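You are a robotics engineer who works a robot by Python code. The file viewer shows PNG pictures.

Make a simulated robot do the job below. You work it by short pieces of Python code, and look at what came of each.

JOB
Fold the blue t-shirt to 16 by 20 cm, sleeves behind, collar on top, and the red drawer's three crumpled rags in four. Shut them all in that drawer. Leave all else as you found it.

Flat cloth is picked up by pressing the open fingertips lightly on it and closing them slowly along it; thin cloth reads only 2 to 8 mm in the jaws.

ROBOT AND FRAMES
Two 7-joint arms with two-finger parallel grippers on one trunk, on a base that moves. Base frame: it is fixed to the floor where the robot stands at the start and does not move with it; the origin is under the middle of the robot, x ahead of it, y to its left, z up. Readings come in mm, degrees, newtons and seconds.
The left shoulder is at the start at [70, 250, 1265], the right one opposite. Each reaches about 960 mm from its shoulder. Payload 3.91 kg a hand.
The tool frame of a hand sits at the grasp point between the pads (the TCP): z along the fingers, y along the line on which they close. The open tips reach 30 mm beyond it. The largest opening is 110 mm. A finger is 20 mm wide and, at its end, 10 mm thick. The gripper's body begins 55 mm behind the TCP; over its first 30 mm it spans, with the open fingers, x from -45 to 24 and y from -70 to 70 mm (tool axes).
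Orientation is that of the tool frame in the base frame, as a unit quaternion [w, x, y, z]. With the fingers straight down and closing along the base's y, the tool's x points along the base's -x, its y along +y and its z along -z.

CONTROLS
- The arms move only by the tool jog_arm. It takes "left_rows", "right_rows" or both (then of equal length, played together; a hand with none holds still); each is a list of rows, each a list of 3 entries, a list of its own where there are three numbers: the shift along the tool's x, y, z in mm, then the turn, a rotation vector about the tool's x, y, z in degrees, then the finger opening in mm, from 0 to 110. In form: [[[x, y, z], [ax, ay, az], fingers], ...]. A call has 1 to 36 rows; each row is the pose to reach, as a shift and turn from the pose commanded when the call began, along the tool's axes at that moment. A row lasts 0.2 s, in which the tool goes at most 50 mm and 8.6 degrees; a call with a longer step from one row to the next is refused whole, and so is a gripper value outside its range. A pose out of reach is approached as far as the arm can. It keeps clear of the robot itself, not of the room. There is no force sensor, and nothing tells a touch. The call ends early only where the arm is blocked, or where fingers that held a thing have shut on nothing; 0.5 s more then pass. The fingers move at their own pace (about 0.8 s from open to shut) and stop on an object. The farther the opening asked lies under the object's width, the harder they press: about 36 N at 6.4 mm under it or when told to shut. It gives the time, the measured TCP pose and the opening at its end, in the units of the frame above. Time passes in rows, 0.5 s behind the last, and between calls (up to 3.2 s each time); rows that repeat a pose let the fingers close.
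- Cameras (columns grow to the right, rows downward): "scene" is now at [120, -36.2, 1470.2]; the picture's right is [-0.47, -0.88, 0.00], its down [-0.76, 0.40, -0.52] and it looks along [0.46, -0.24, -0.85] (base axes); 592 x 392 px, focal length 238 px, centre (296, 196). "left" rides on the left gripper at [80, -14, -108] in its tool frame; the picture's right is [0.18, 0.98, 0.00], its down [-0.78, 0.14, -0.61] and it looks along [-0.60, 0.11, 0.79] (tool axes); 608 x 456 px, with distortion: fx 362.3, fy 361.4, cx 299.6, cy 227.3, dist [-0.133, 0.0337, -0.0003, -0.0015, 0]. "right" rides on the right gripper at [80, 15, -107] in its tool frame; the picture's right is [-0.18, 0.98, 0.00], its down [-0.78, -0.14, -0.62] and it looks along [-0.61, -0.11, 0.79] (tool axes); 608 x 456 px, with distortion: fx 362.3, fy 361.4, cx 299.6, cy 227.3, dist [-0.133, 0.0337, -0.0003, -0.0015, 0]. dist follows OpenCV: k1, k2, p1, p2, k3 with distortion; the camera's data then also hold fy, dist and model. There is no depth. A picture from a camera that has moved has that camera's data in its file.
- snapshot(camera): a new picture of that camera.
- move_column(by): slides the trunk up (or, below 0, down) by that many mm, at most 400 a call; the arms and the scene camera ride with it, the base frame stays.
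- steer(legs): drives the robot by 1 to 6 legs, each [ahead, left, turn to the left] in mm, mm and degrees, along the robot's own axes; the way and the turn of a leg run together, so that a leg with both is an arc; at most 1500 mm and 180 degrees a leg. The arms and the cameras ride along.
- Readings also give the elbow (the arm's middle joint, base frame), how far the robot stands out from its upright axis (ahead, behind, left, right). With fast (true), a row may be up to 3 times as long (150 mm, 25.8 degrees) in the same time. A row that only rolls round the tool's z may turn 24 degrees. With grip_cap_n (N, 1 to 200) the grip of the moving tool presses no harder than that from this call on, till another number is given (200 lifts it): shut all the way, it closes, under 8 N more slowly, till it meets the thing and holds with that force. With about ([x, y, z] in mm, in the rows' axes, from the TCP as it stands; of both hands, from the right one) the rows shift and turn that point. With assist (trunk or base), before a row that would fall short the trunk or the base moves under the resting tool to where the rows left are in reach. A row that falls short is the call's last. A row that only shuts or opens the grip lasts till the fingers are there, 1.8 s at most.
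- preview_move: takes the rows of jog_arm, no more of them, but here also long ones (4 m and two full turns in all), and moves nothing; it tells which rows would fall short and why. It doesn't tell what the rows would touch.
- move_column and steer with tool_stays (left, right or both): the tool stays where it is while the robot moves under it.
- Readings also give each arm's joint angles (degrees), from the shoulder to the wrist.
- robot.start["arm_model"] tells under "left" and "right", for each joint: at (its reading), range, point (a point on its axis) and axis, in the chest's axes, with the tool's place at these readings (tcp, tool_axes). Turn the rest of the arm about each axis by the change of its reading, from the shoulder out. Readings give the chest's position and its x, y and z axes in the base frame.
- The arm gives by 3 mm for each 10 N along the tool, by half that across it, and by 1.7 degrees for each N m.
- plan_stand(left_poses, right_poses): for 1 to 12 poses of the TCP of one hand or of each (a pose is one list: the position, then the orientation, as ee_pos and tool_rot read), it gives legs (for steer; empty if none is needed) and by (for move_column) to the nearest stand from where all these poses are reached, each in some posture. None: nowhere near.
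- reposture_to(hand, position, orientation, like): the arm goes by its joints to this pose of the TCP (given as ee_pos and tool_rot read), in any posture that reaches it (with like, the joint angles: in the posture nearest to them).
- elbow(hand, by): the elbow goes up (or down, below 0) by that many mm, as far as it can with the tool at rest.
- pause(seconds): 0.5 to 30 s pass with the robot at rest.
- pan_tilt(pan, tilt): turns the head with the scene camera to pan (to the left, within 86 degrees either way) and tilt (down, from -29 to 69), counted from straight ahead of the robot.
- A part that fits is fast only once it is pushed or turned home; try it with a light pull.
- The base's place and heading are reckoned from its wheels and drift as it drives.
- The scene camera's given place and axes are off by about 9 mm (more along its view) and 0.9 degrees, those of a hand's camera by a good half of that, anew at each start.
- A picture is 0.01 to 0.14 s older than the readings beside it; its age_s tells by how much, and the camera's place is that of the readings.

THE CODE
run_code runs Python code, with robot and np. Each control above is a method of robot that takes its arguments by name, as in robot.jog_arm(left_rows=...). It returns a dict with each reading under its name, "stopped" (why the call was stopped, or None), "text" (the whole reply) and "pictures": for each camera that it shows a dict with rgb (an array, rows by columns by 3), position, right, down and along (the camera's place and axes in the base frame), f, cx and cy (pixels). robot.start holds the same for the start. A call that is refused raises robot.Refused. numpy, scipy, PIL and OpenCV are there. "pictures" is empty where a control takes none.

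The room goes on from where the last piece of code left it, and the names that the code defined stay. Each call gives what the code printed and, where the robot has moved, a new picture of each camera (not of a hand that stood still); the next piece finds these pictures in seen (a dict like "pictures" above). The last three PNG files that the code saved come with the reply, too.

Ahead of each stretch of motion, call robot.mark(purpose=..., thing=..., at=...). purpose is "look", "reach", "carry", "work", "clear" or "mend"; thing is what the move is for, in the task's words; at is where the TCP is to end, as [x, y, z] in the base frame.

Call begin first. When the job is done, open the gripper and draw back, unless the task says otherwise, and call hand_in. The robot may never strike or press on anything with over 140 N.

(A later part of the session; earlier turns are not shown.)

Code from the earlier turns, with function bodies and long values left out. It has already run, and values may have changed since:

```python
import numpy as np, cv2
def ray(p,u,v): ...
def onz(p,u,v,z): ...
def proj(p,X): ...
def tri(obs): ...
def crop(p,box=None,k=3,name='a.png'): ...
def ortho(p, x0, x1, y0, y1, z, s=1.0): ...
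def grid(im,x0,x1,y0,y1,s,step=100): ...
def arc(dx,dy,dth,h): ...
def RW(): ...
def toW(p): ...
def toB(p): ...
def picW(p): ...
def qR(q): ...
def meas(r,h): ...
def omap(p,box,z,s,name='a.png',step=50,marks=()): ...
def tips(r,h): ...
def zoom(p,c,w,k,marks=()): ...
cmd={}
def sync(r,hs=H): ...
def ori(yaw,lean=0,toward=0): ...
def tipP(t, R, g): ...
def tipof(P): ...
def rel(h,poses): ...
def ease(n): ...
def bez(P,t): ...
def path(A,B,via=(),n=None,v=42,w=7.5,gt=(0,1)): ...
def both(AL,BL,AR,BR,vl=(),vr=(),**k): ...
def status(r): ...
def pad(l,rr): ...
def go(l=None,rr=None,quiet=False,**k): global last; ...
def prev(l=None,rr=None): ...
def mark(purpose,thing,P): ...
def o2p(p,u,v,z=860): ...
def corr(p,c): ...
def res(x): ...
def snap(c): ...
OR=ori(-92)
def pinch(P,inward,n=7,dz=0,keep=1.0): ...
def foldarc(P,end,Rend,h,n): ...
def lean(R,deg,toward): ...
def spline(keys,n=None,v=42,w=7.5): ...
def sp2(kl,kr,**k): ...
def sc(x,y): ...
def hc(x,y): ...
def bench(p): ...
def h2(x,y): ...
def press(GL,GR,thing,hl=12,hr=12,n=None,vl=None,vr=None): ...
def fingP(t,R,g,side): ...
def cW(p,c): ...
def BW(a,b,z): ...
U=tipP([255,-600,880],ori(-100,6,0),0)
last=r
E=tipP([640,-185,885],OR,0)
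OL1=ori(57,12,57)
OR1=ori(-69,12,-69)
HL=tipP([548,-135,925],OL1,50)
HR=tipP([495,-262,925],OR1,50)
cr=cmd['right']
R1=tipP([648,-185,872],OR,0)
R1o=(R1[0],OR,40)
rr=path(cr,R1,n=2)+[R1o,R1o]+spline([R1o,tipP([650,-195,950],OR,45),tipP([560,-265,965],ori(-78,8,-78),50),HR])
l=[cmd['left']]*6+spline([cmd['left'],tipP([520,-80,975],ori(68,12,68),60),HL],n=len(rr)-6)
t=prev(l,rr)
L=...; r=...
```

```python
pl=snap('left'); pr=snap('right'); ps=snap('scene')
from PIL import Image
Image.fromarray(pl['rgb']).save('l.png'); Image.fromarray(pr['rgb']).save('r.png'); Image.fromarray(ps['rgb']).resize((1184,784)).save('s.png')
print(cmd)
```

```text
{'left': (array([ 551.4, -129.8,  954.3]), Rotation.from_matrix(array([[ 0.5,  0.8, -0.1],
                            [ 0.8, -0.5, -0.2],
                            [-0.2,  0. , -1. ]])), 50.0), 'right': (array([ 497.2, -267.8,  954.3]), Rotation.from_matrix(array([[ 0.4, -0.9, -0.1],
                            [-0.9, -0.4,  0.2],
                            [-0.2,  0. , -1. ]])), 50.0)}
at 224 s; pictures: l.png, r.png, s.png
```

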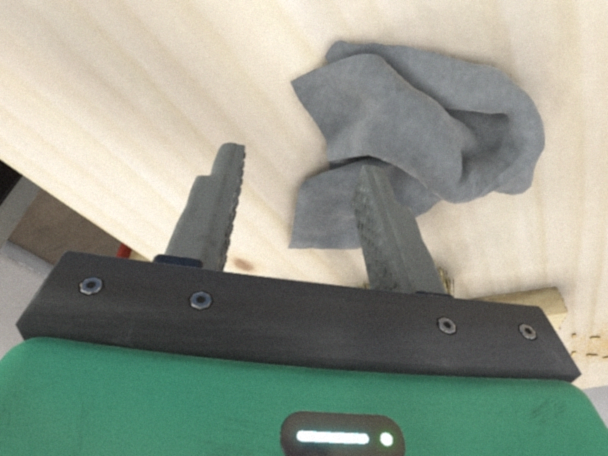

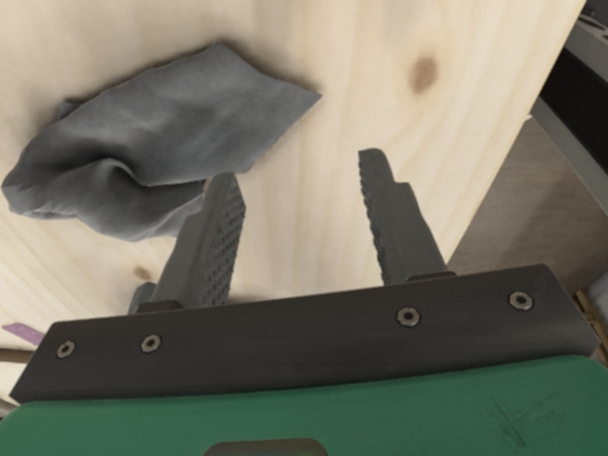

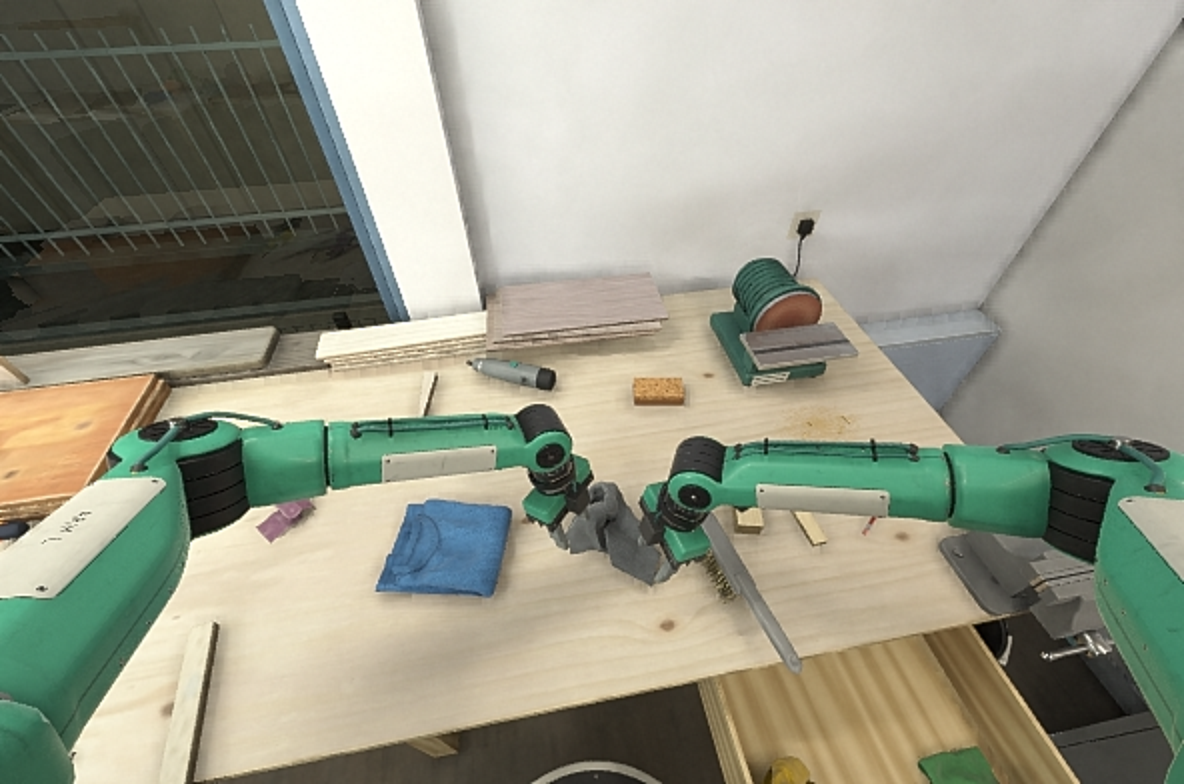

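```python
omap(pl,(440,700,-320,-60),853,3.5,'a.png',step=20)
omap(pr,(440,700,-320,-60),853,3.5,'b.png',step=20)
crop(pl,(270,20,560,270),4,'c.png')
```

```text
at 224 s; pictures: a.png, b.png, c.png
```

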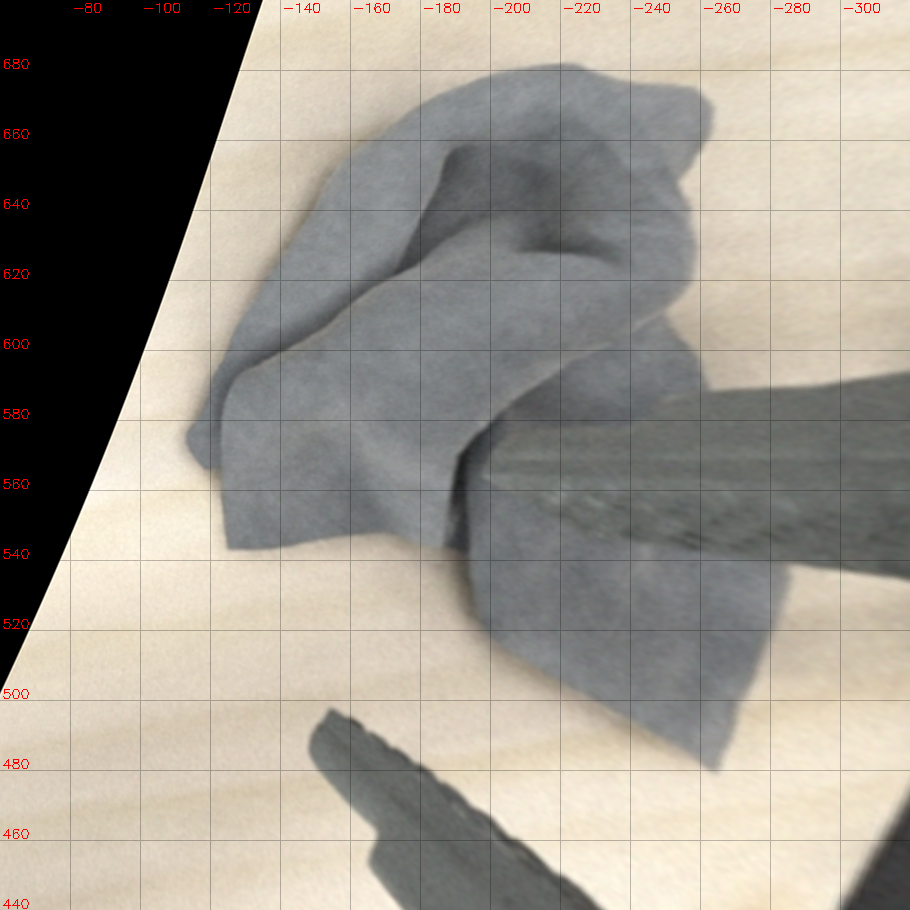

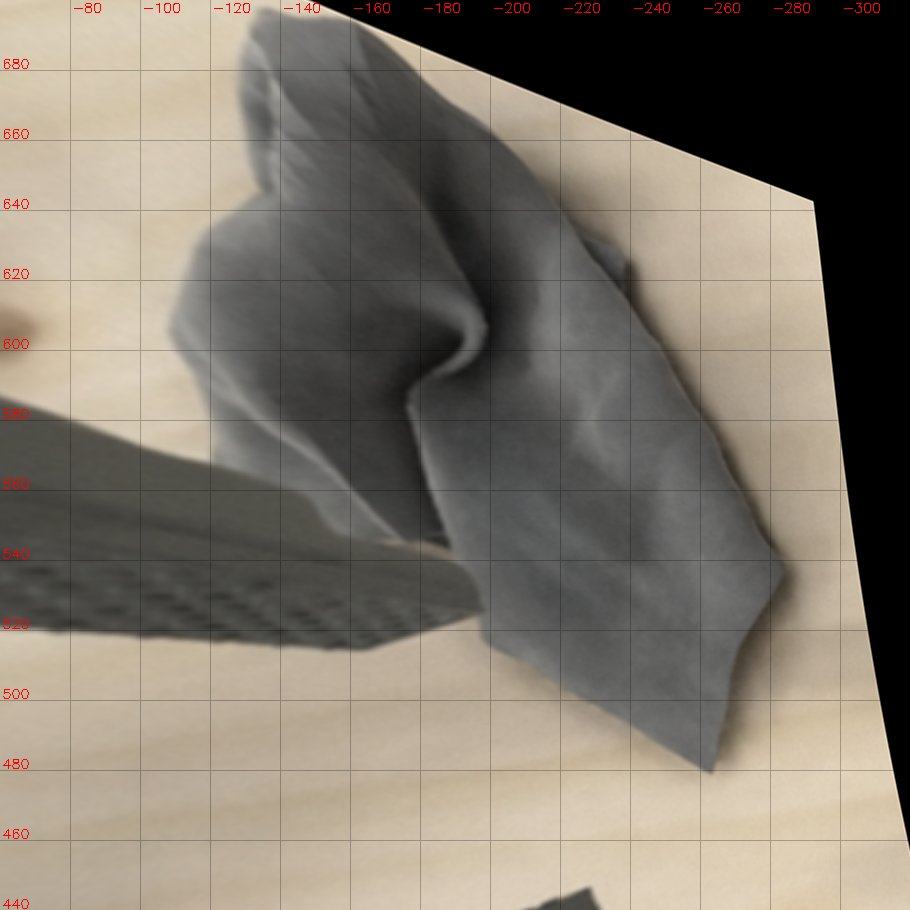

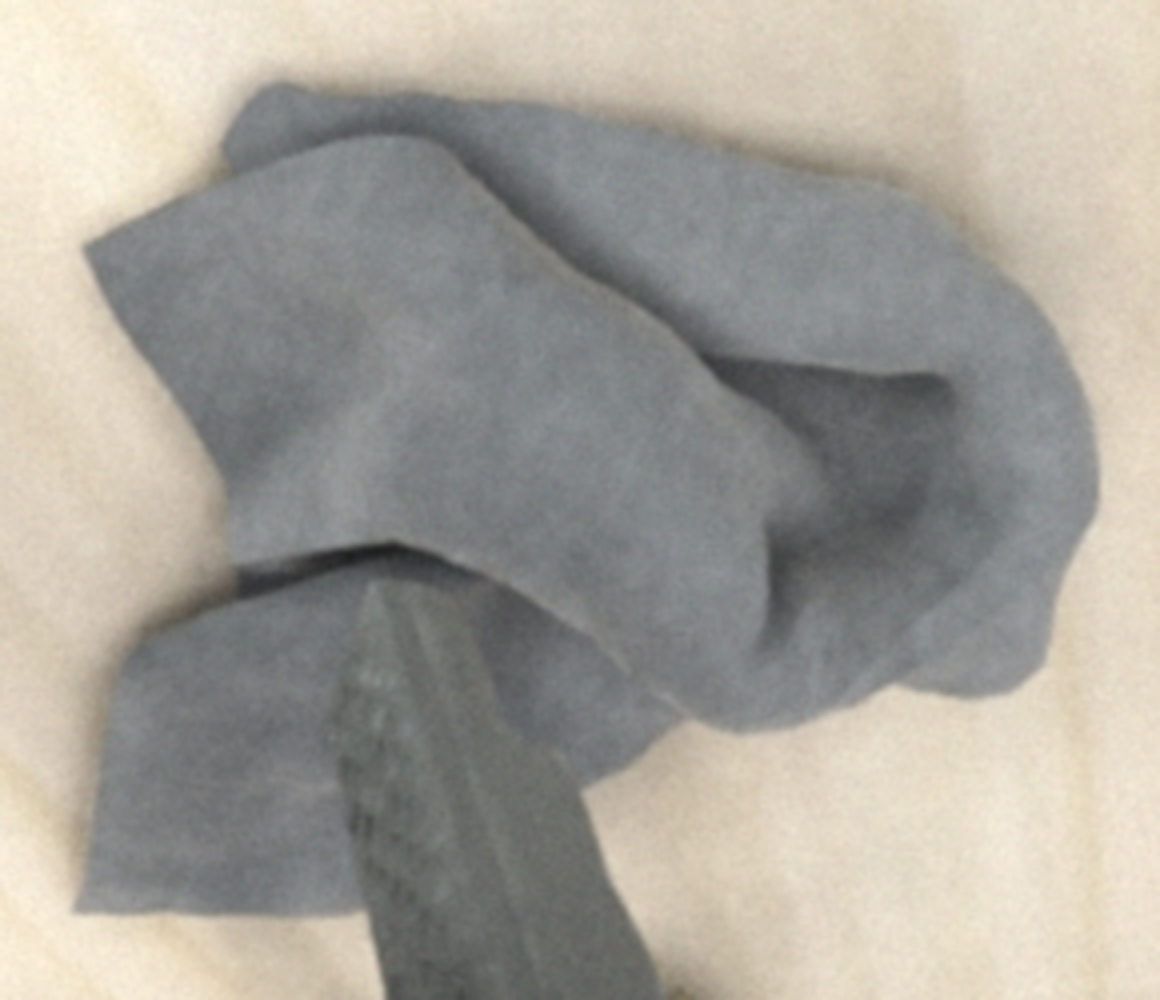

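```python
def dirv(a): return np.array([np.cos(np.radians(a)),np.sin(np.radians(a))])
def cornergrip(Q,yaw,ln,close,d,z):
    """Q: where the low edge of the outer finger's inner face lands; close: direction toward inner finger"""
    c=np.array(Q,float)+dirv(close)*d/2-dirv(yaw)*10*np.cos(np.radians(ln))
    return tipP([c[0],c[1],z],ori(yaw,ln,yaw),d)
GL=cornergrip((548.5,-133),54,17,-36,26,851.8)
GR=cornergrip((488.0,-260.5),-71,17,19,28,848.8)
print(tipof(GL),tipof(GR))
r=press(GL,GR,'grey rag')
```

```text
[ 553.4 -148.4  851.8] [ 498.1 -246.9  848.8]
left tip [ 554.  -148.1  856.1] meas-cmd [0.6 0.2 4.3] rot err 0.3 gap 25.8 J [57.4, 18.7, -96.1, 74.1, 80.1, -60.3, -71.3]
right tip [ 498.  -246.3  853.3] meas-cmd [-0.1  0.7  4.5] rot err 0.2 gap 27.9 J [54.0, 32.1, -97.1, 91.1, 70.1, -54.2, -47.7]
t 225.9 stopped None chest z 1430.6
at 226 s; pictures: scene, right, left
```

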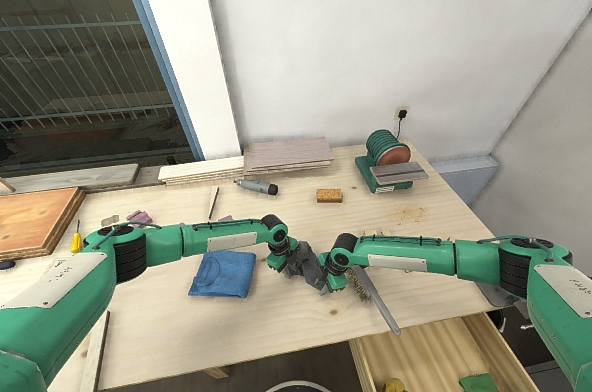

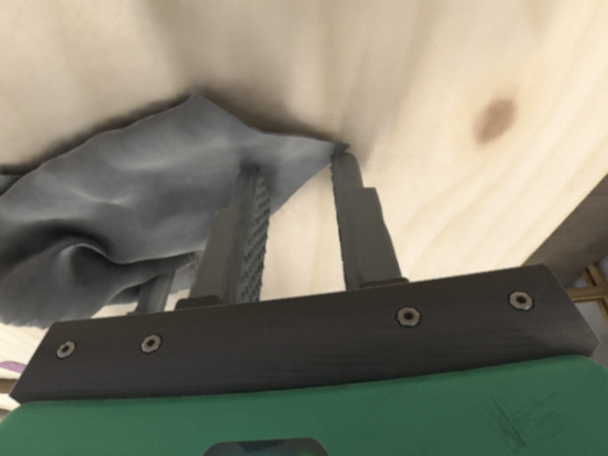

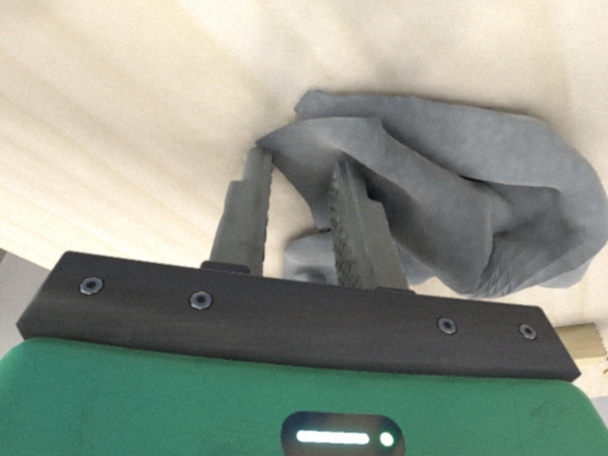

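```python
pl=snap('left'); pr=snap('right')
crop(pl,(210,90,410,240),5,'a.png'); crop(pr,(200,90,400,240),5,'b.png')
```

```text
at 226 s; pictures: a.png, b.png
```

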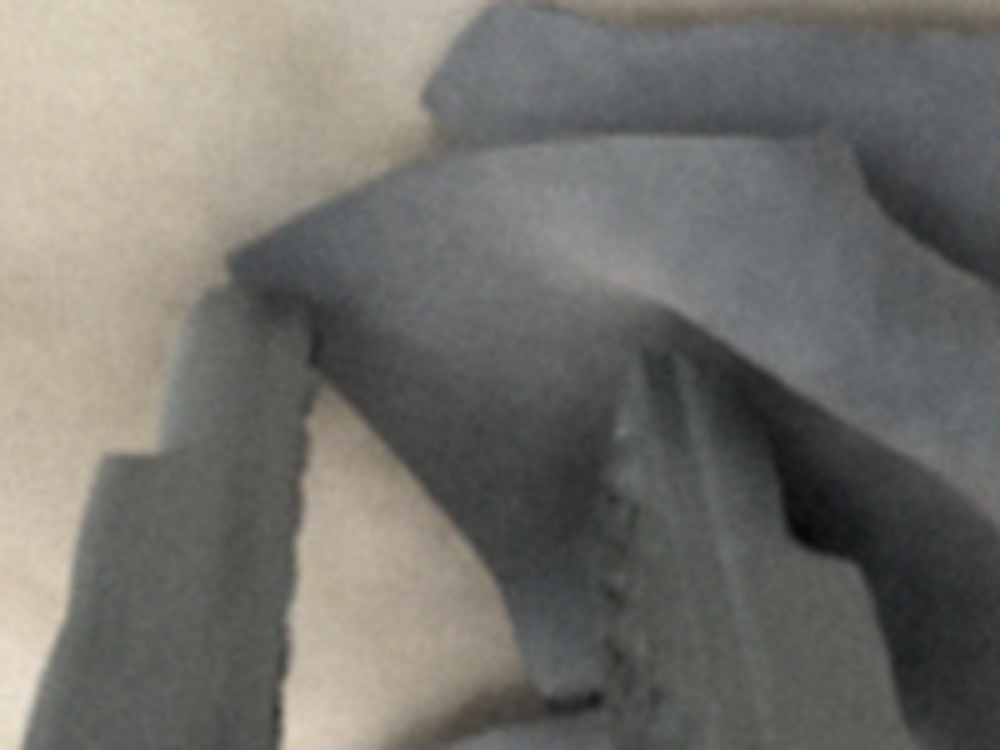

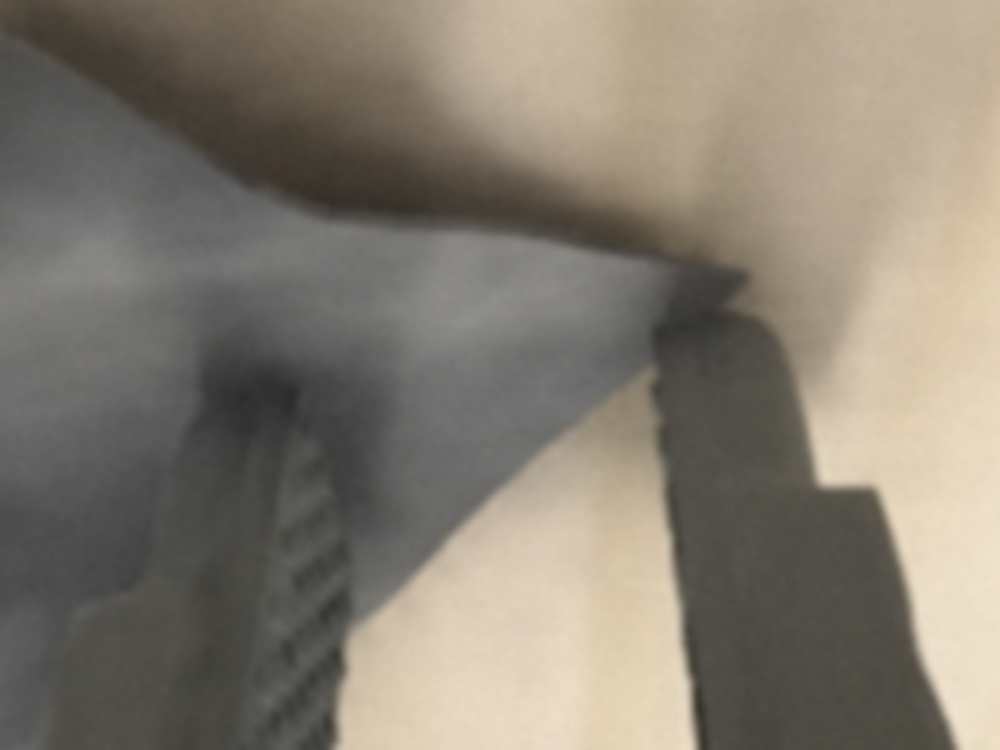

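```python
l=pinch(cmd['left'],dirv(-36)); rr=pinch(cmd['right'],dirv(19))
print(prev(l,rr))
r=go(l,rr)
pl=snap('left'); pr=snap('right')
crop(pl,(210,90,410,240),4,'a.png'); crop(pr,(200,90,400,240),4,'b.png')
```

```text
every row is in reach
left tip [ 562.6 -154.6  856.1] meas-cmd [-0.2  0.4  4.3] rot err 0.4 gap 1.9 J [57.5, 17.2, -95.6, 71.8, 80.7, -60.8, -72.3]
right tip [ 508.7 -242.4  853.2] meas-cmd [-1.2  0.6  4.4] rot err 0.4 gap 0.0 J [54.3, 31.0, -96.6, 89.1, 71.3, -54.6, -48.7]
t 228.1 stopped None chest z 1430.1
at 228 s; pictures: scene, right, left, a.png, b.png
```

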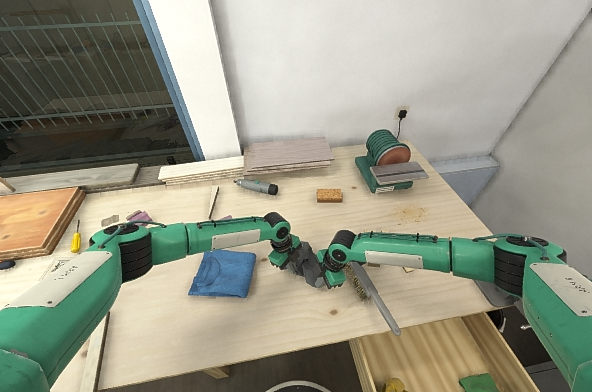

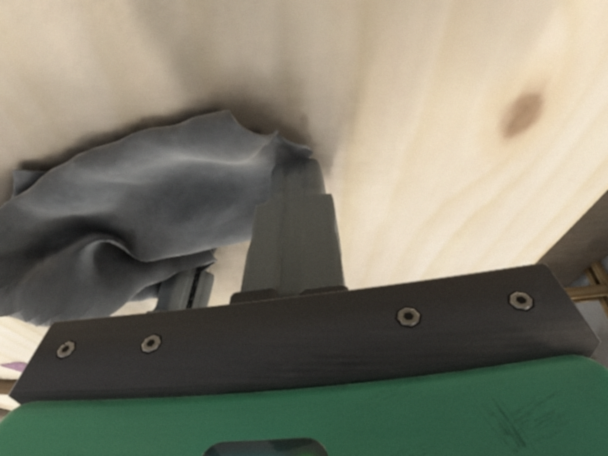

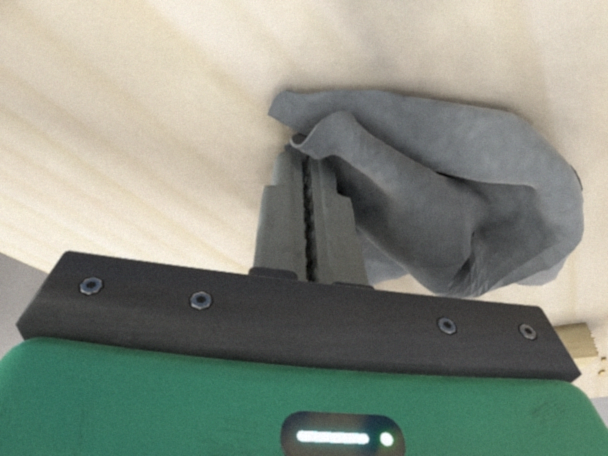

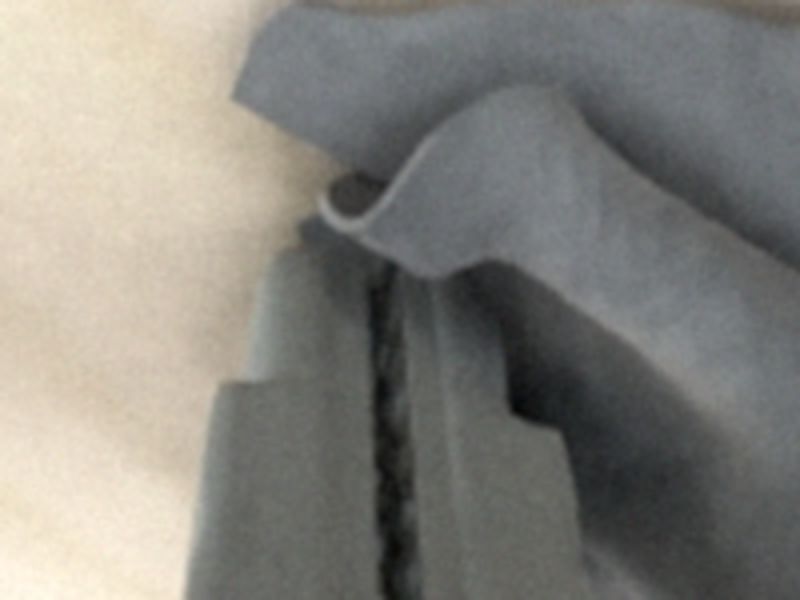

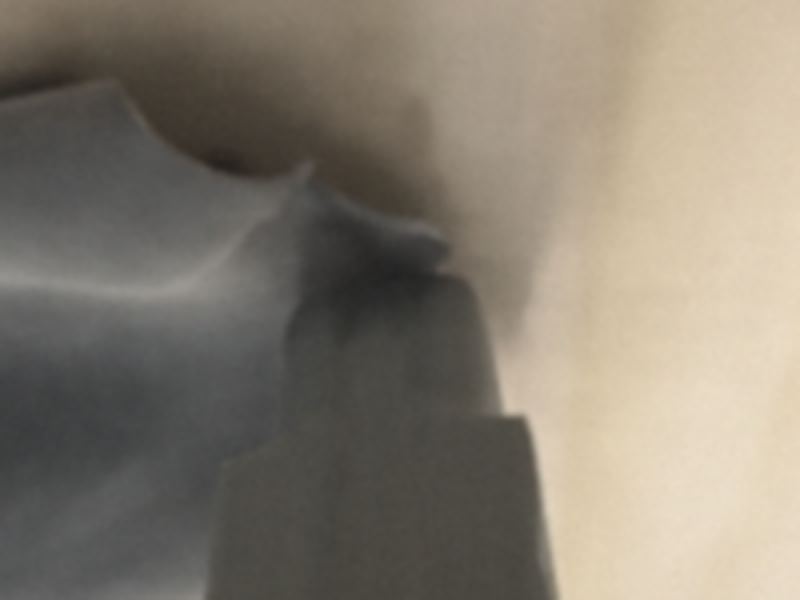

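```python
BL=tipP([556,-120,885],ori(54,17,54),0)
BR=tipP([503,-250,885],ori(-71,6,-71),38)
l=path(cmd['left'],BL,via=[tipof(cmd['left'])+[0,0,25]],n=4)
rr=path(cmd['right'],BR,via=[tipof(cmd['right'])+[0,0,25]],n=4,gt=(0.3,1))
print(prev(l,rr))
mark('mend','grey rag',BR)
r=go(l,rr)
pl=snap('left'); pr=snap('right')
omap(pr,(440,640,-320,-120),853,4,'a.png',step=20)
omap(pl,(440,700,-320,-60),853,3.5,'b.png',step=20)
```

```text
every row is in reach
left tip [ 556.  -118.9  883.8] meas-cmd [-0.   0.9 -1.2] rot err 0.4 gap 2.0 J [59.1, 23.7, -94.9, 80.2, 80.3, -62.6, -70.5]
right tip [ 502.9 -249.6  886.3] meas-cmd [-0.2  0.3  1.3] rot err 0.3 gap 38.1 J [59.4, 30.2, -100.3, 96.9, 62.3, -64.3, -35.2]
t 229.4 stopped None chest z 1430.0
at 229 s; pictures: scene, right, left, a.png, b.png
```

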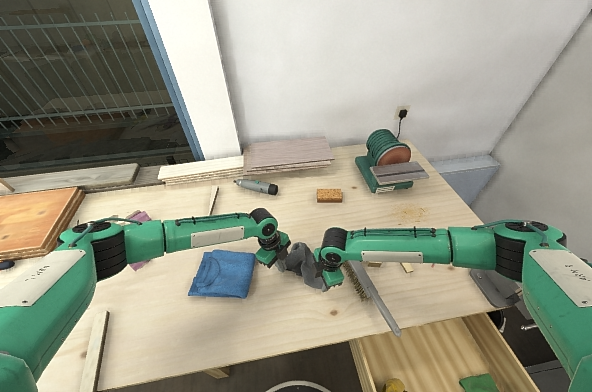

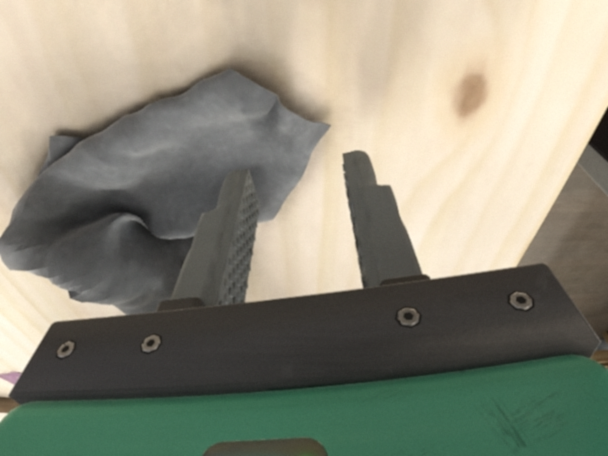

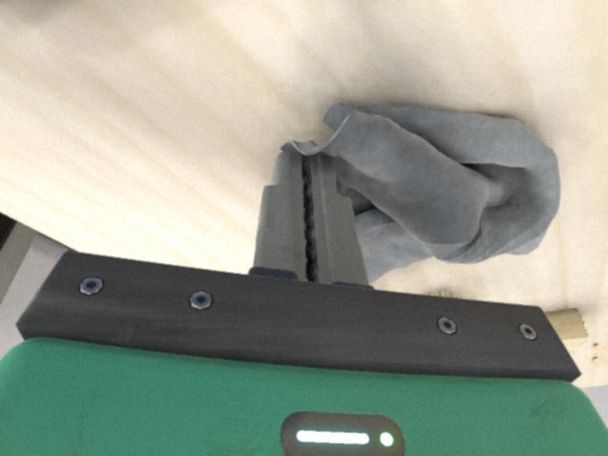

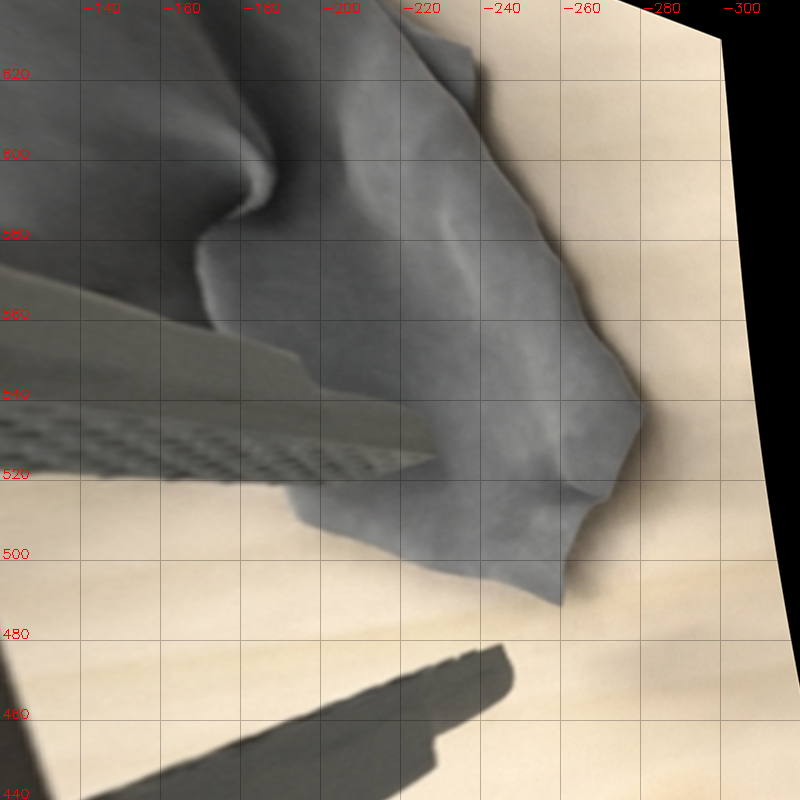

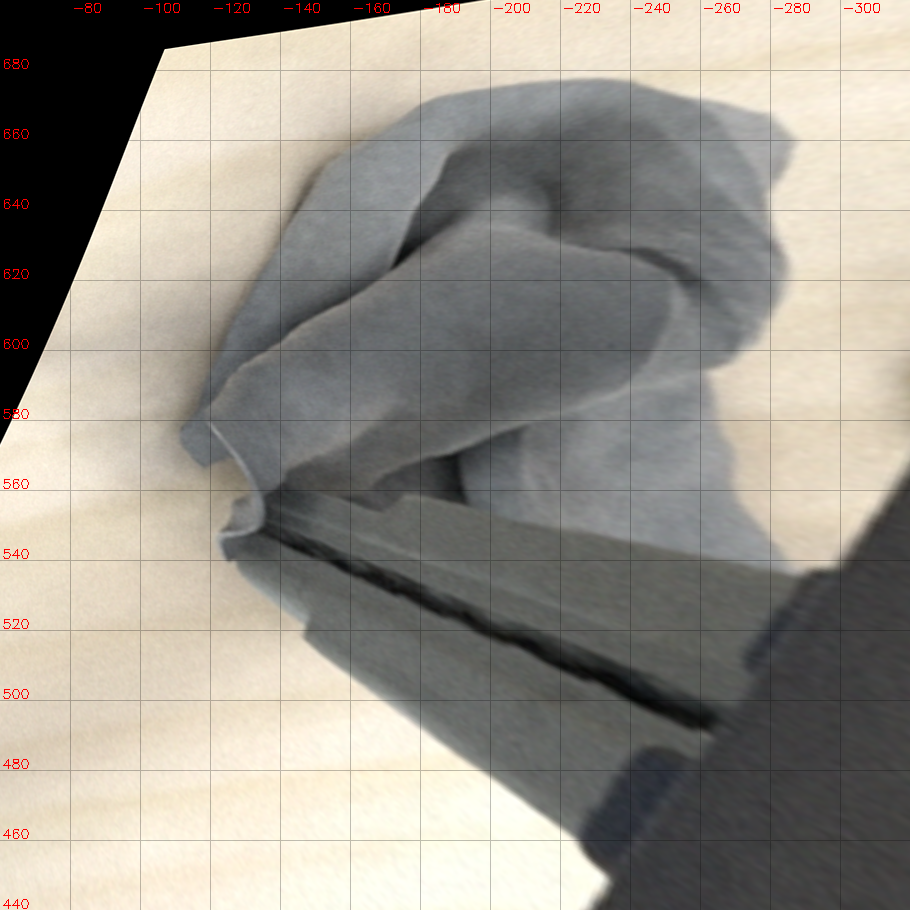

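```python
c=np.array([499.5,-254.5])+dirv(24)*17
GR=tipP([c[0],c[1],846.3],ori(-66,2,-66),34)
rr=path(cmd['right'],GR,via=[tipof(GR)+[0,0,22]],n=4)
rr+= [GR]
rr+=pinch(GR,dirv(24),n=8)
t=prev(None,rr); print(t)
if 'every row' in t:
    mark('mend','grey rag',GR)
    r=go(None,rr)
    pr=snap('right'); crop(pr,(200,90,400,240),4,'b.png')
```

```text
every row is in reach
left tip [ 555.5 -118.7  884.2] meas-cmd [-0.5  1.1 -0.8] rot err 0.4 gap 2.0 J [59.1, 23.7, -94.9, 80.0, 80.4, -62.6, -70.6]
right tip [ 528.5 -240.5  851.3] meas-cmd [-0.6  0.8  5. ] rot err 0.1 gap 0.0 J [58.6, 24.2, -101.8, 87.1, 61.5, -64.4, -42.1]
t 237.1 stopped None chest z 1430.1
at 237 s; pictures: scene, right, b.png
```

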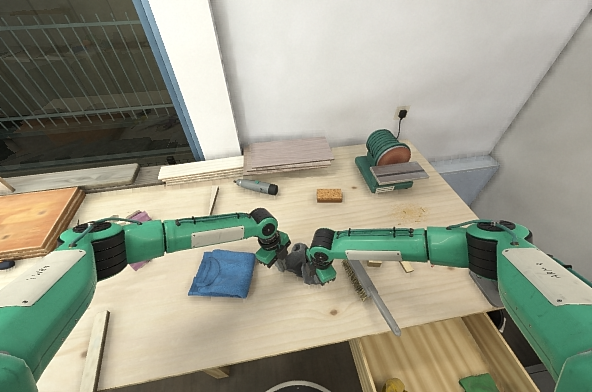

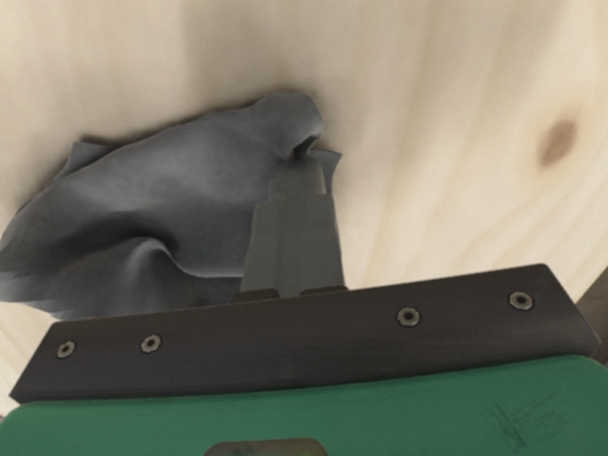

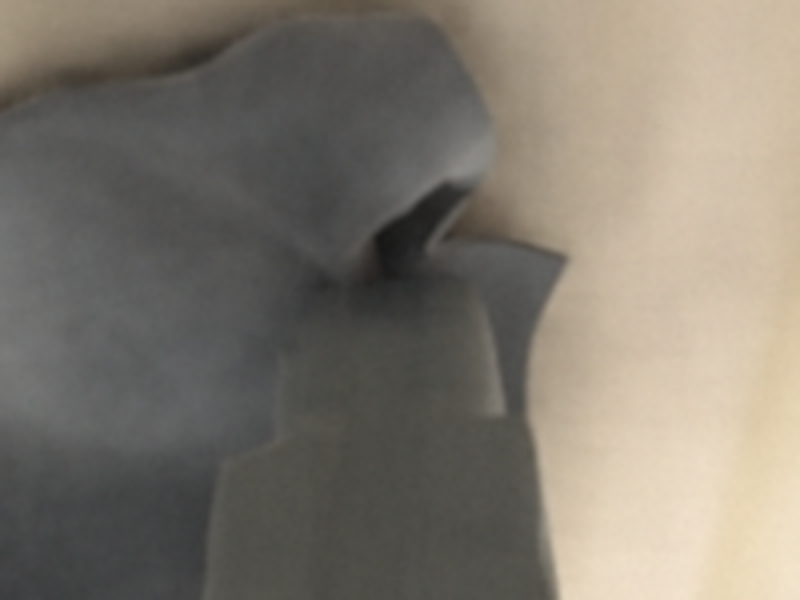

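```python
BR=tipP([522,-246,882],ori(-66,2,-66),0)
rr=path(cmd['right'],BR,via=[tipof(cmd['right'])+[0,0,25]],n=3)
mark('work','grey rag',BR)
r=go(None,rr)
pl=snap('left'); pr=snap('right')
omap(pr,(440,640,-320,-120),853,4,'a.png',step=20)
crop(pr,(150,50,400,240),4,'b.png')
```

```text
left tip [ 556.4 -118.6  883.9] meas-cmd [ 0.4  1.2 -1.1] rot err 0.4 gap 2.0 J [59.1, 23.7, -94.9, 80.2, 80.3, -62.6, -70.5]
right tip [ 521.6 -245.2  882.7] meas-cmd [-0.3  0.8  0.7] rot err 0.3 gap 0.0 J [61.2, 26.6, -101.9, 93.0, 62.4, -66.6, -39.7]
t 238.2 stopped None chest z 1430.7
at 238 s; pictures: scene, right, a.png, b.png
```

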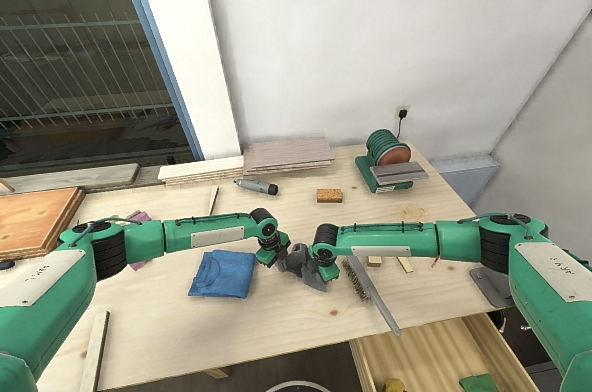

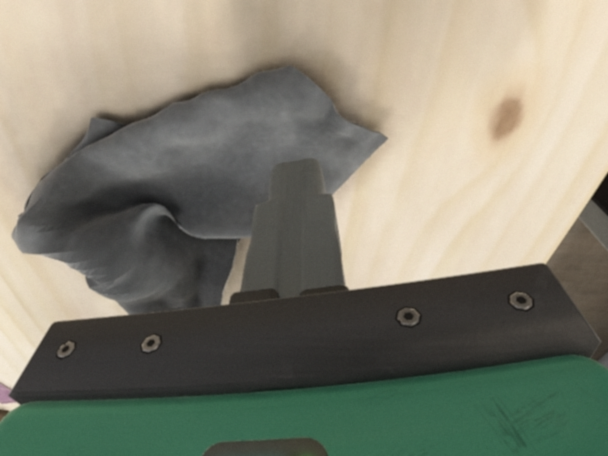

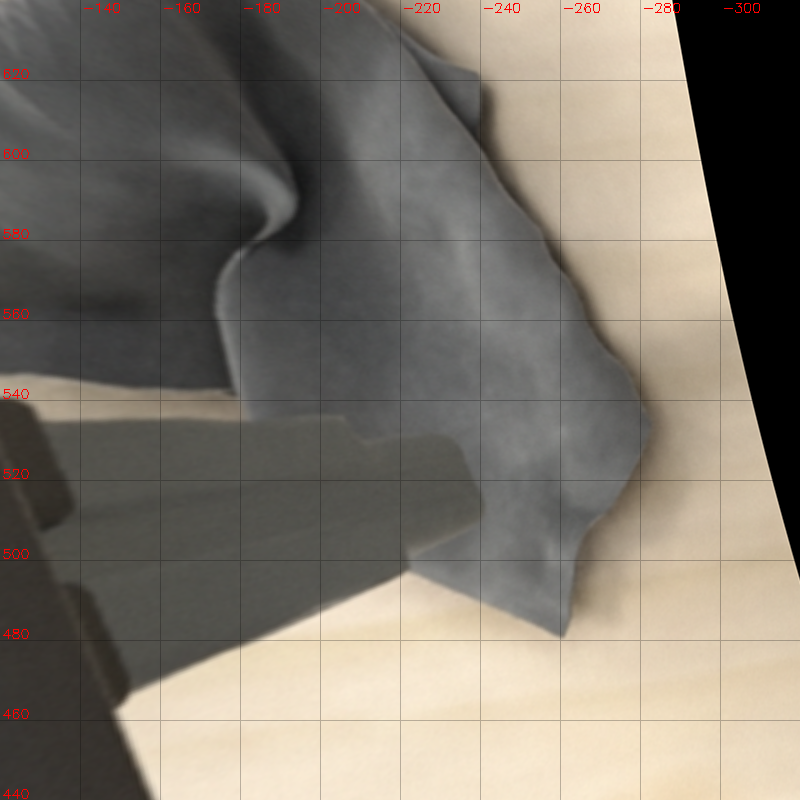

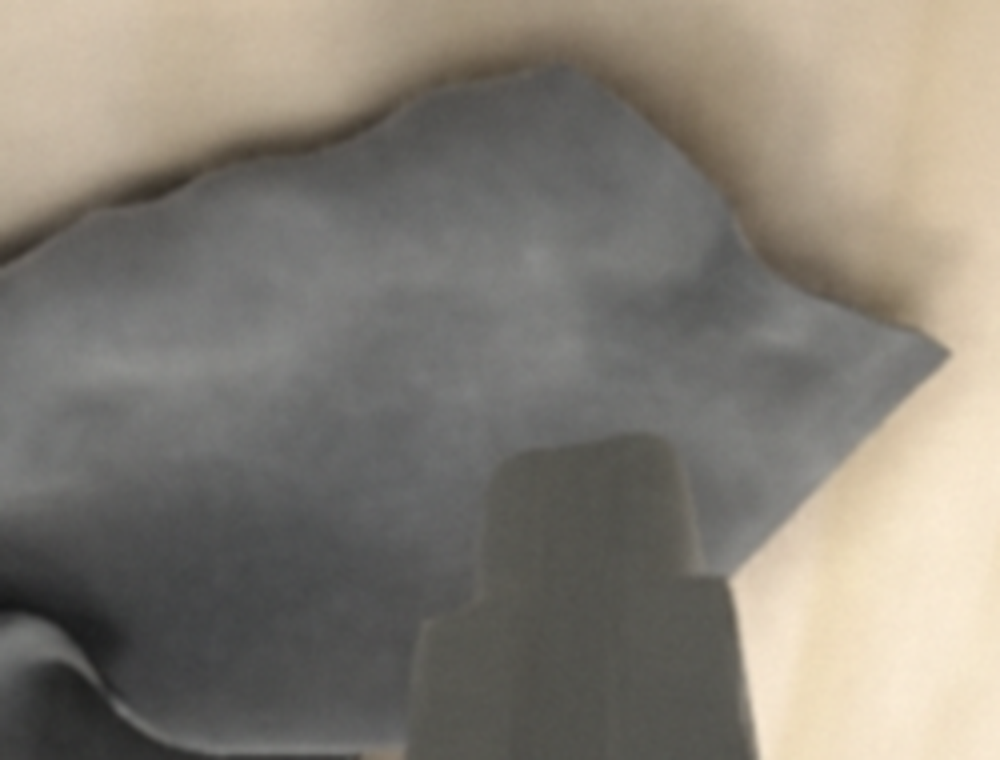

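```python
GR=tipP([511.5,-256.5,846.3],ori(-112),38)
AR=tipP([511.5,-256.5,866],ori(-112),38)
rr=path(cmd['right'],AR,via=[[513,-255,884]],n=7,gt=(0,0.8))+path(AR,GR,n=2)+[GR]
rr+=pinch(GR,dirv(-22),n=8)
t=prev(None,rr); print(t)
if 'every row' in t:
    mark('mend','grey rag',GR)
    r=go(None,rr)
    pr=snap('right'); crop(pr,(200,90,400,240),4,'b.png')
```

```text
every row is in reach
left tip [ 555.4 -118.5  884.6] meas-cmd [-0.6  1.4 -0.4] rot err 0.4 gap 2.0 J [59.2, 23.7, -94.9, 80.1, 80.4, -62.7, -70.5]
right tip [ 526.9 -260.5  851.1] meas-cmd [-0.8  2.6  4.8] rot err 0.3 gap 2.4 J [53.9, 26.7, -95.3, 88.9, 56.0, -69.5, 2.4]
t 242.0 stopped None chest z 1429.5
at 242 s; pictures: scene, right, b.png
```

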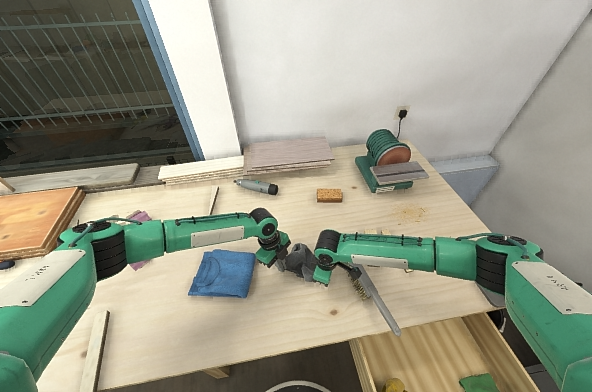

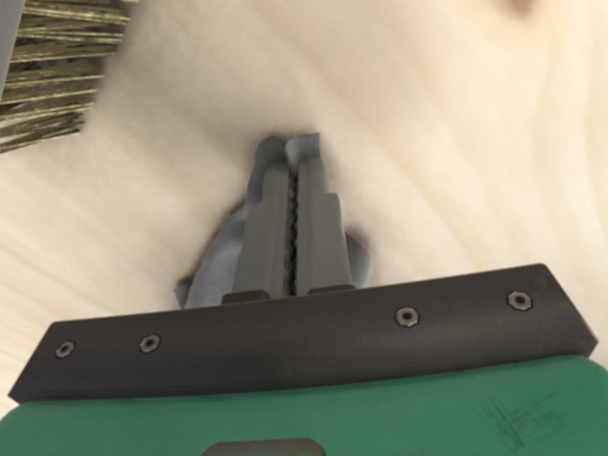

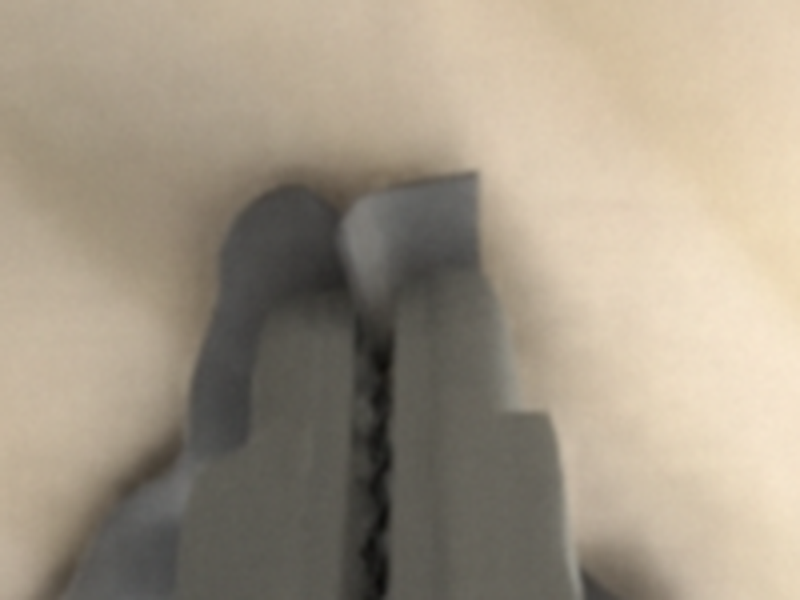

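```python
OLg=ori(58,6,90); ORg=ori(-92,4,-90)
BL=tipP([455,-78,1105],OLg,0); BR=tipP([455,-268,1095],ORg,0)
l,rr=both(cmd['left'],BL,cmd['right'],BR,vl=[[550,-110,990]],vr=[[530,-262,980]])
t=prev(l,rr); print(t,len(l))
if 'every row' in t:
    mark('work','grey rag',BR)
    r=go(l,rr)
    ps=snap('scene'); crop(ps,(200,170,400,370),5,'a.png')
```

```text
every row is in reach 8
left tip [ 455.   -78.6 1104.6] meas-cmd [ 0.1 -0.8 -0.3] rot err 0.4 gap 2.0 J [76.6, 37.2, -93.5, 124.1, 74.8, -80.9, -34.4]
right tip [ 454.5 -268.  1096. ] meas-cmd [-0.4  0.   1. ] rot err 0.3 gap 2.4 J [71.0, 38.9, -88.6, 124.5, 72.0, -85.6, -2.2]
t 244.5 stopped None chest z 1430.7
at 245 s; pictures: scene, right, left, a.png
```

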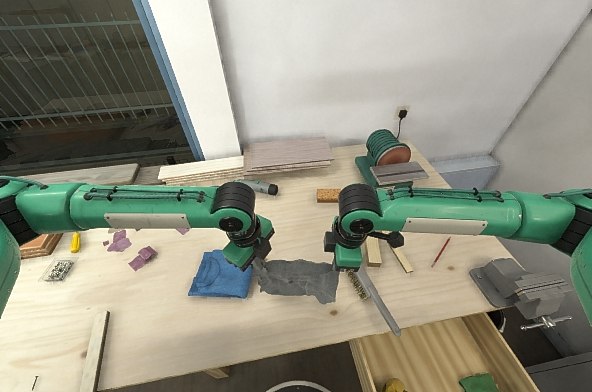

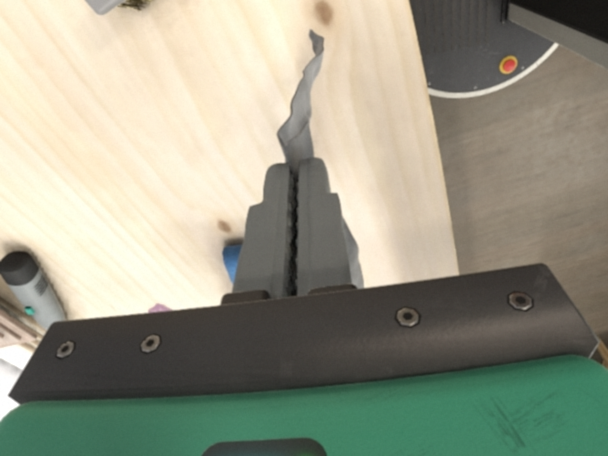

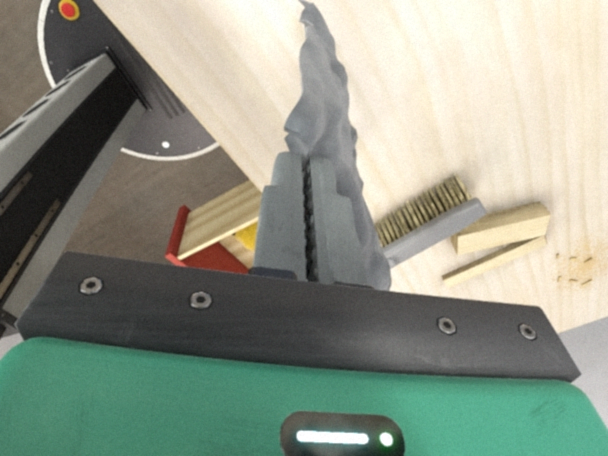

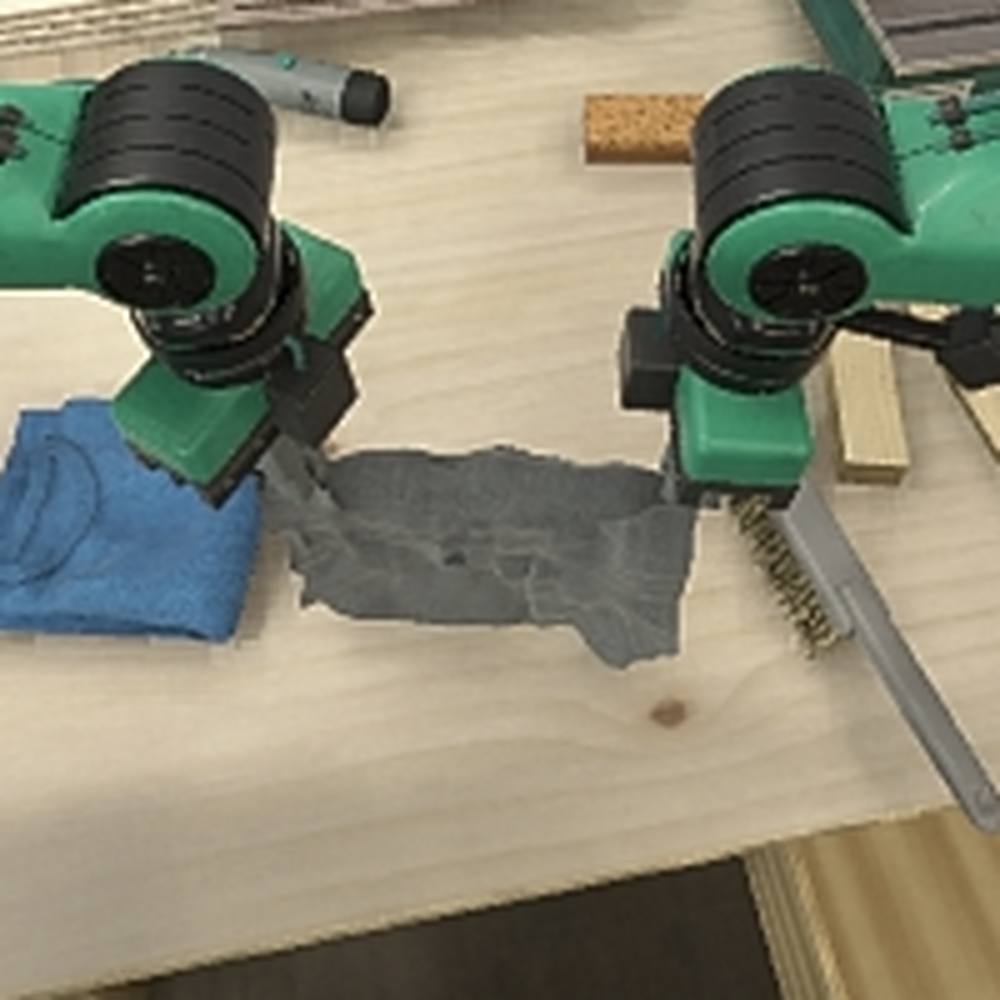

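```python
pl=snap('left'); pr=snap('right'); ps=snap('scene')
print(tri([(pr,311,31),(ps,335.5,301)]))
print(tri([(pr,323,40),(ps,325,303.5)]))
print(tri([(pl,302,3),(ps,260.5,291)]))
crop(pr,(230,0,400,190),5,'a.png'); crop(pl,(240,0,410,190),5,'b.png')
```

```text
(array([ 437.4, -283.5,  910.8]), [0.6, 0.6])
(array([ 434.5, -260.5,  880.7]), [7.9, 7.9])
(array([475.6, -53.3, 895.3]), [0.6, 0.6])
at 247 s; pictures: a.png, b.png
```

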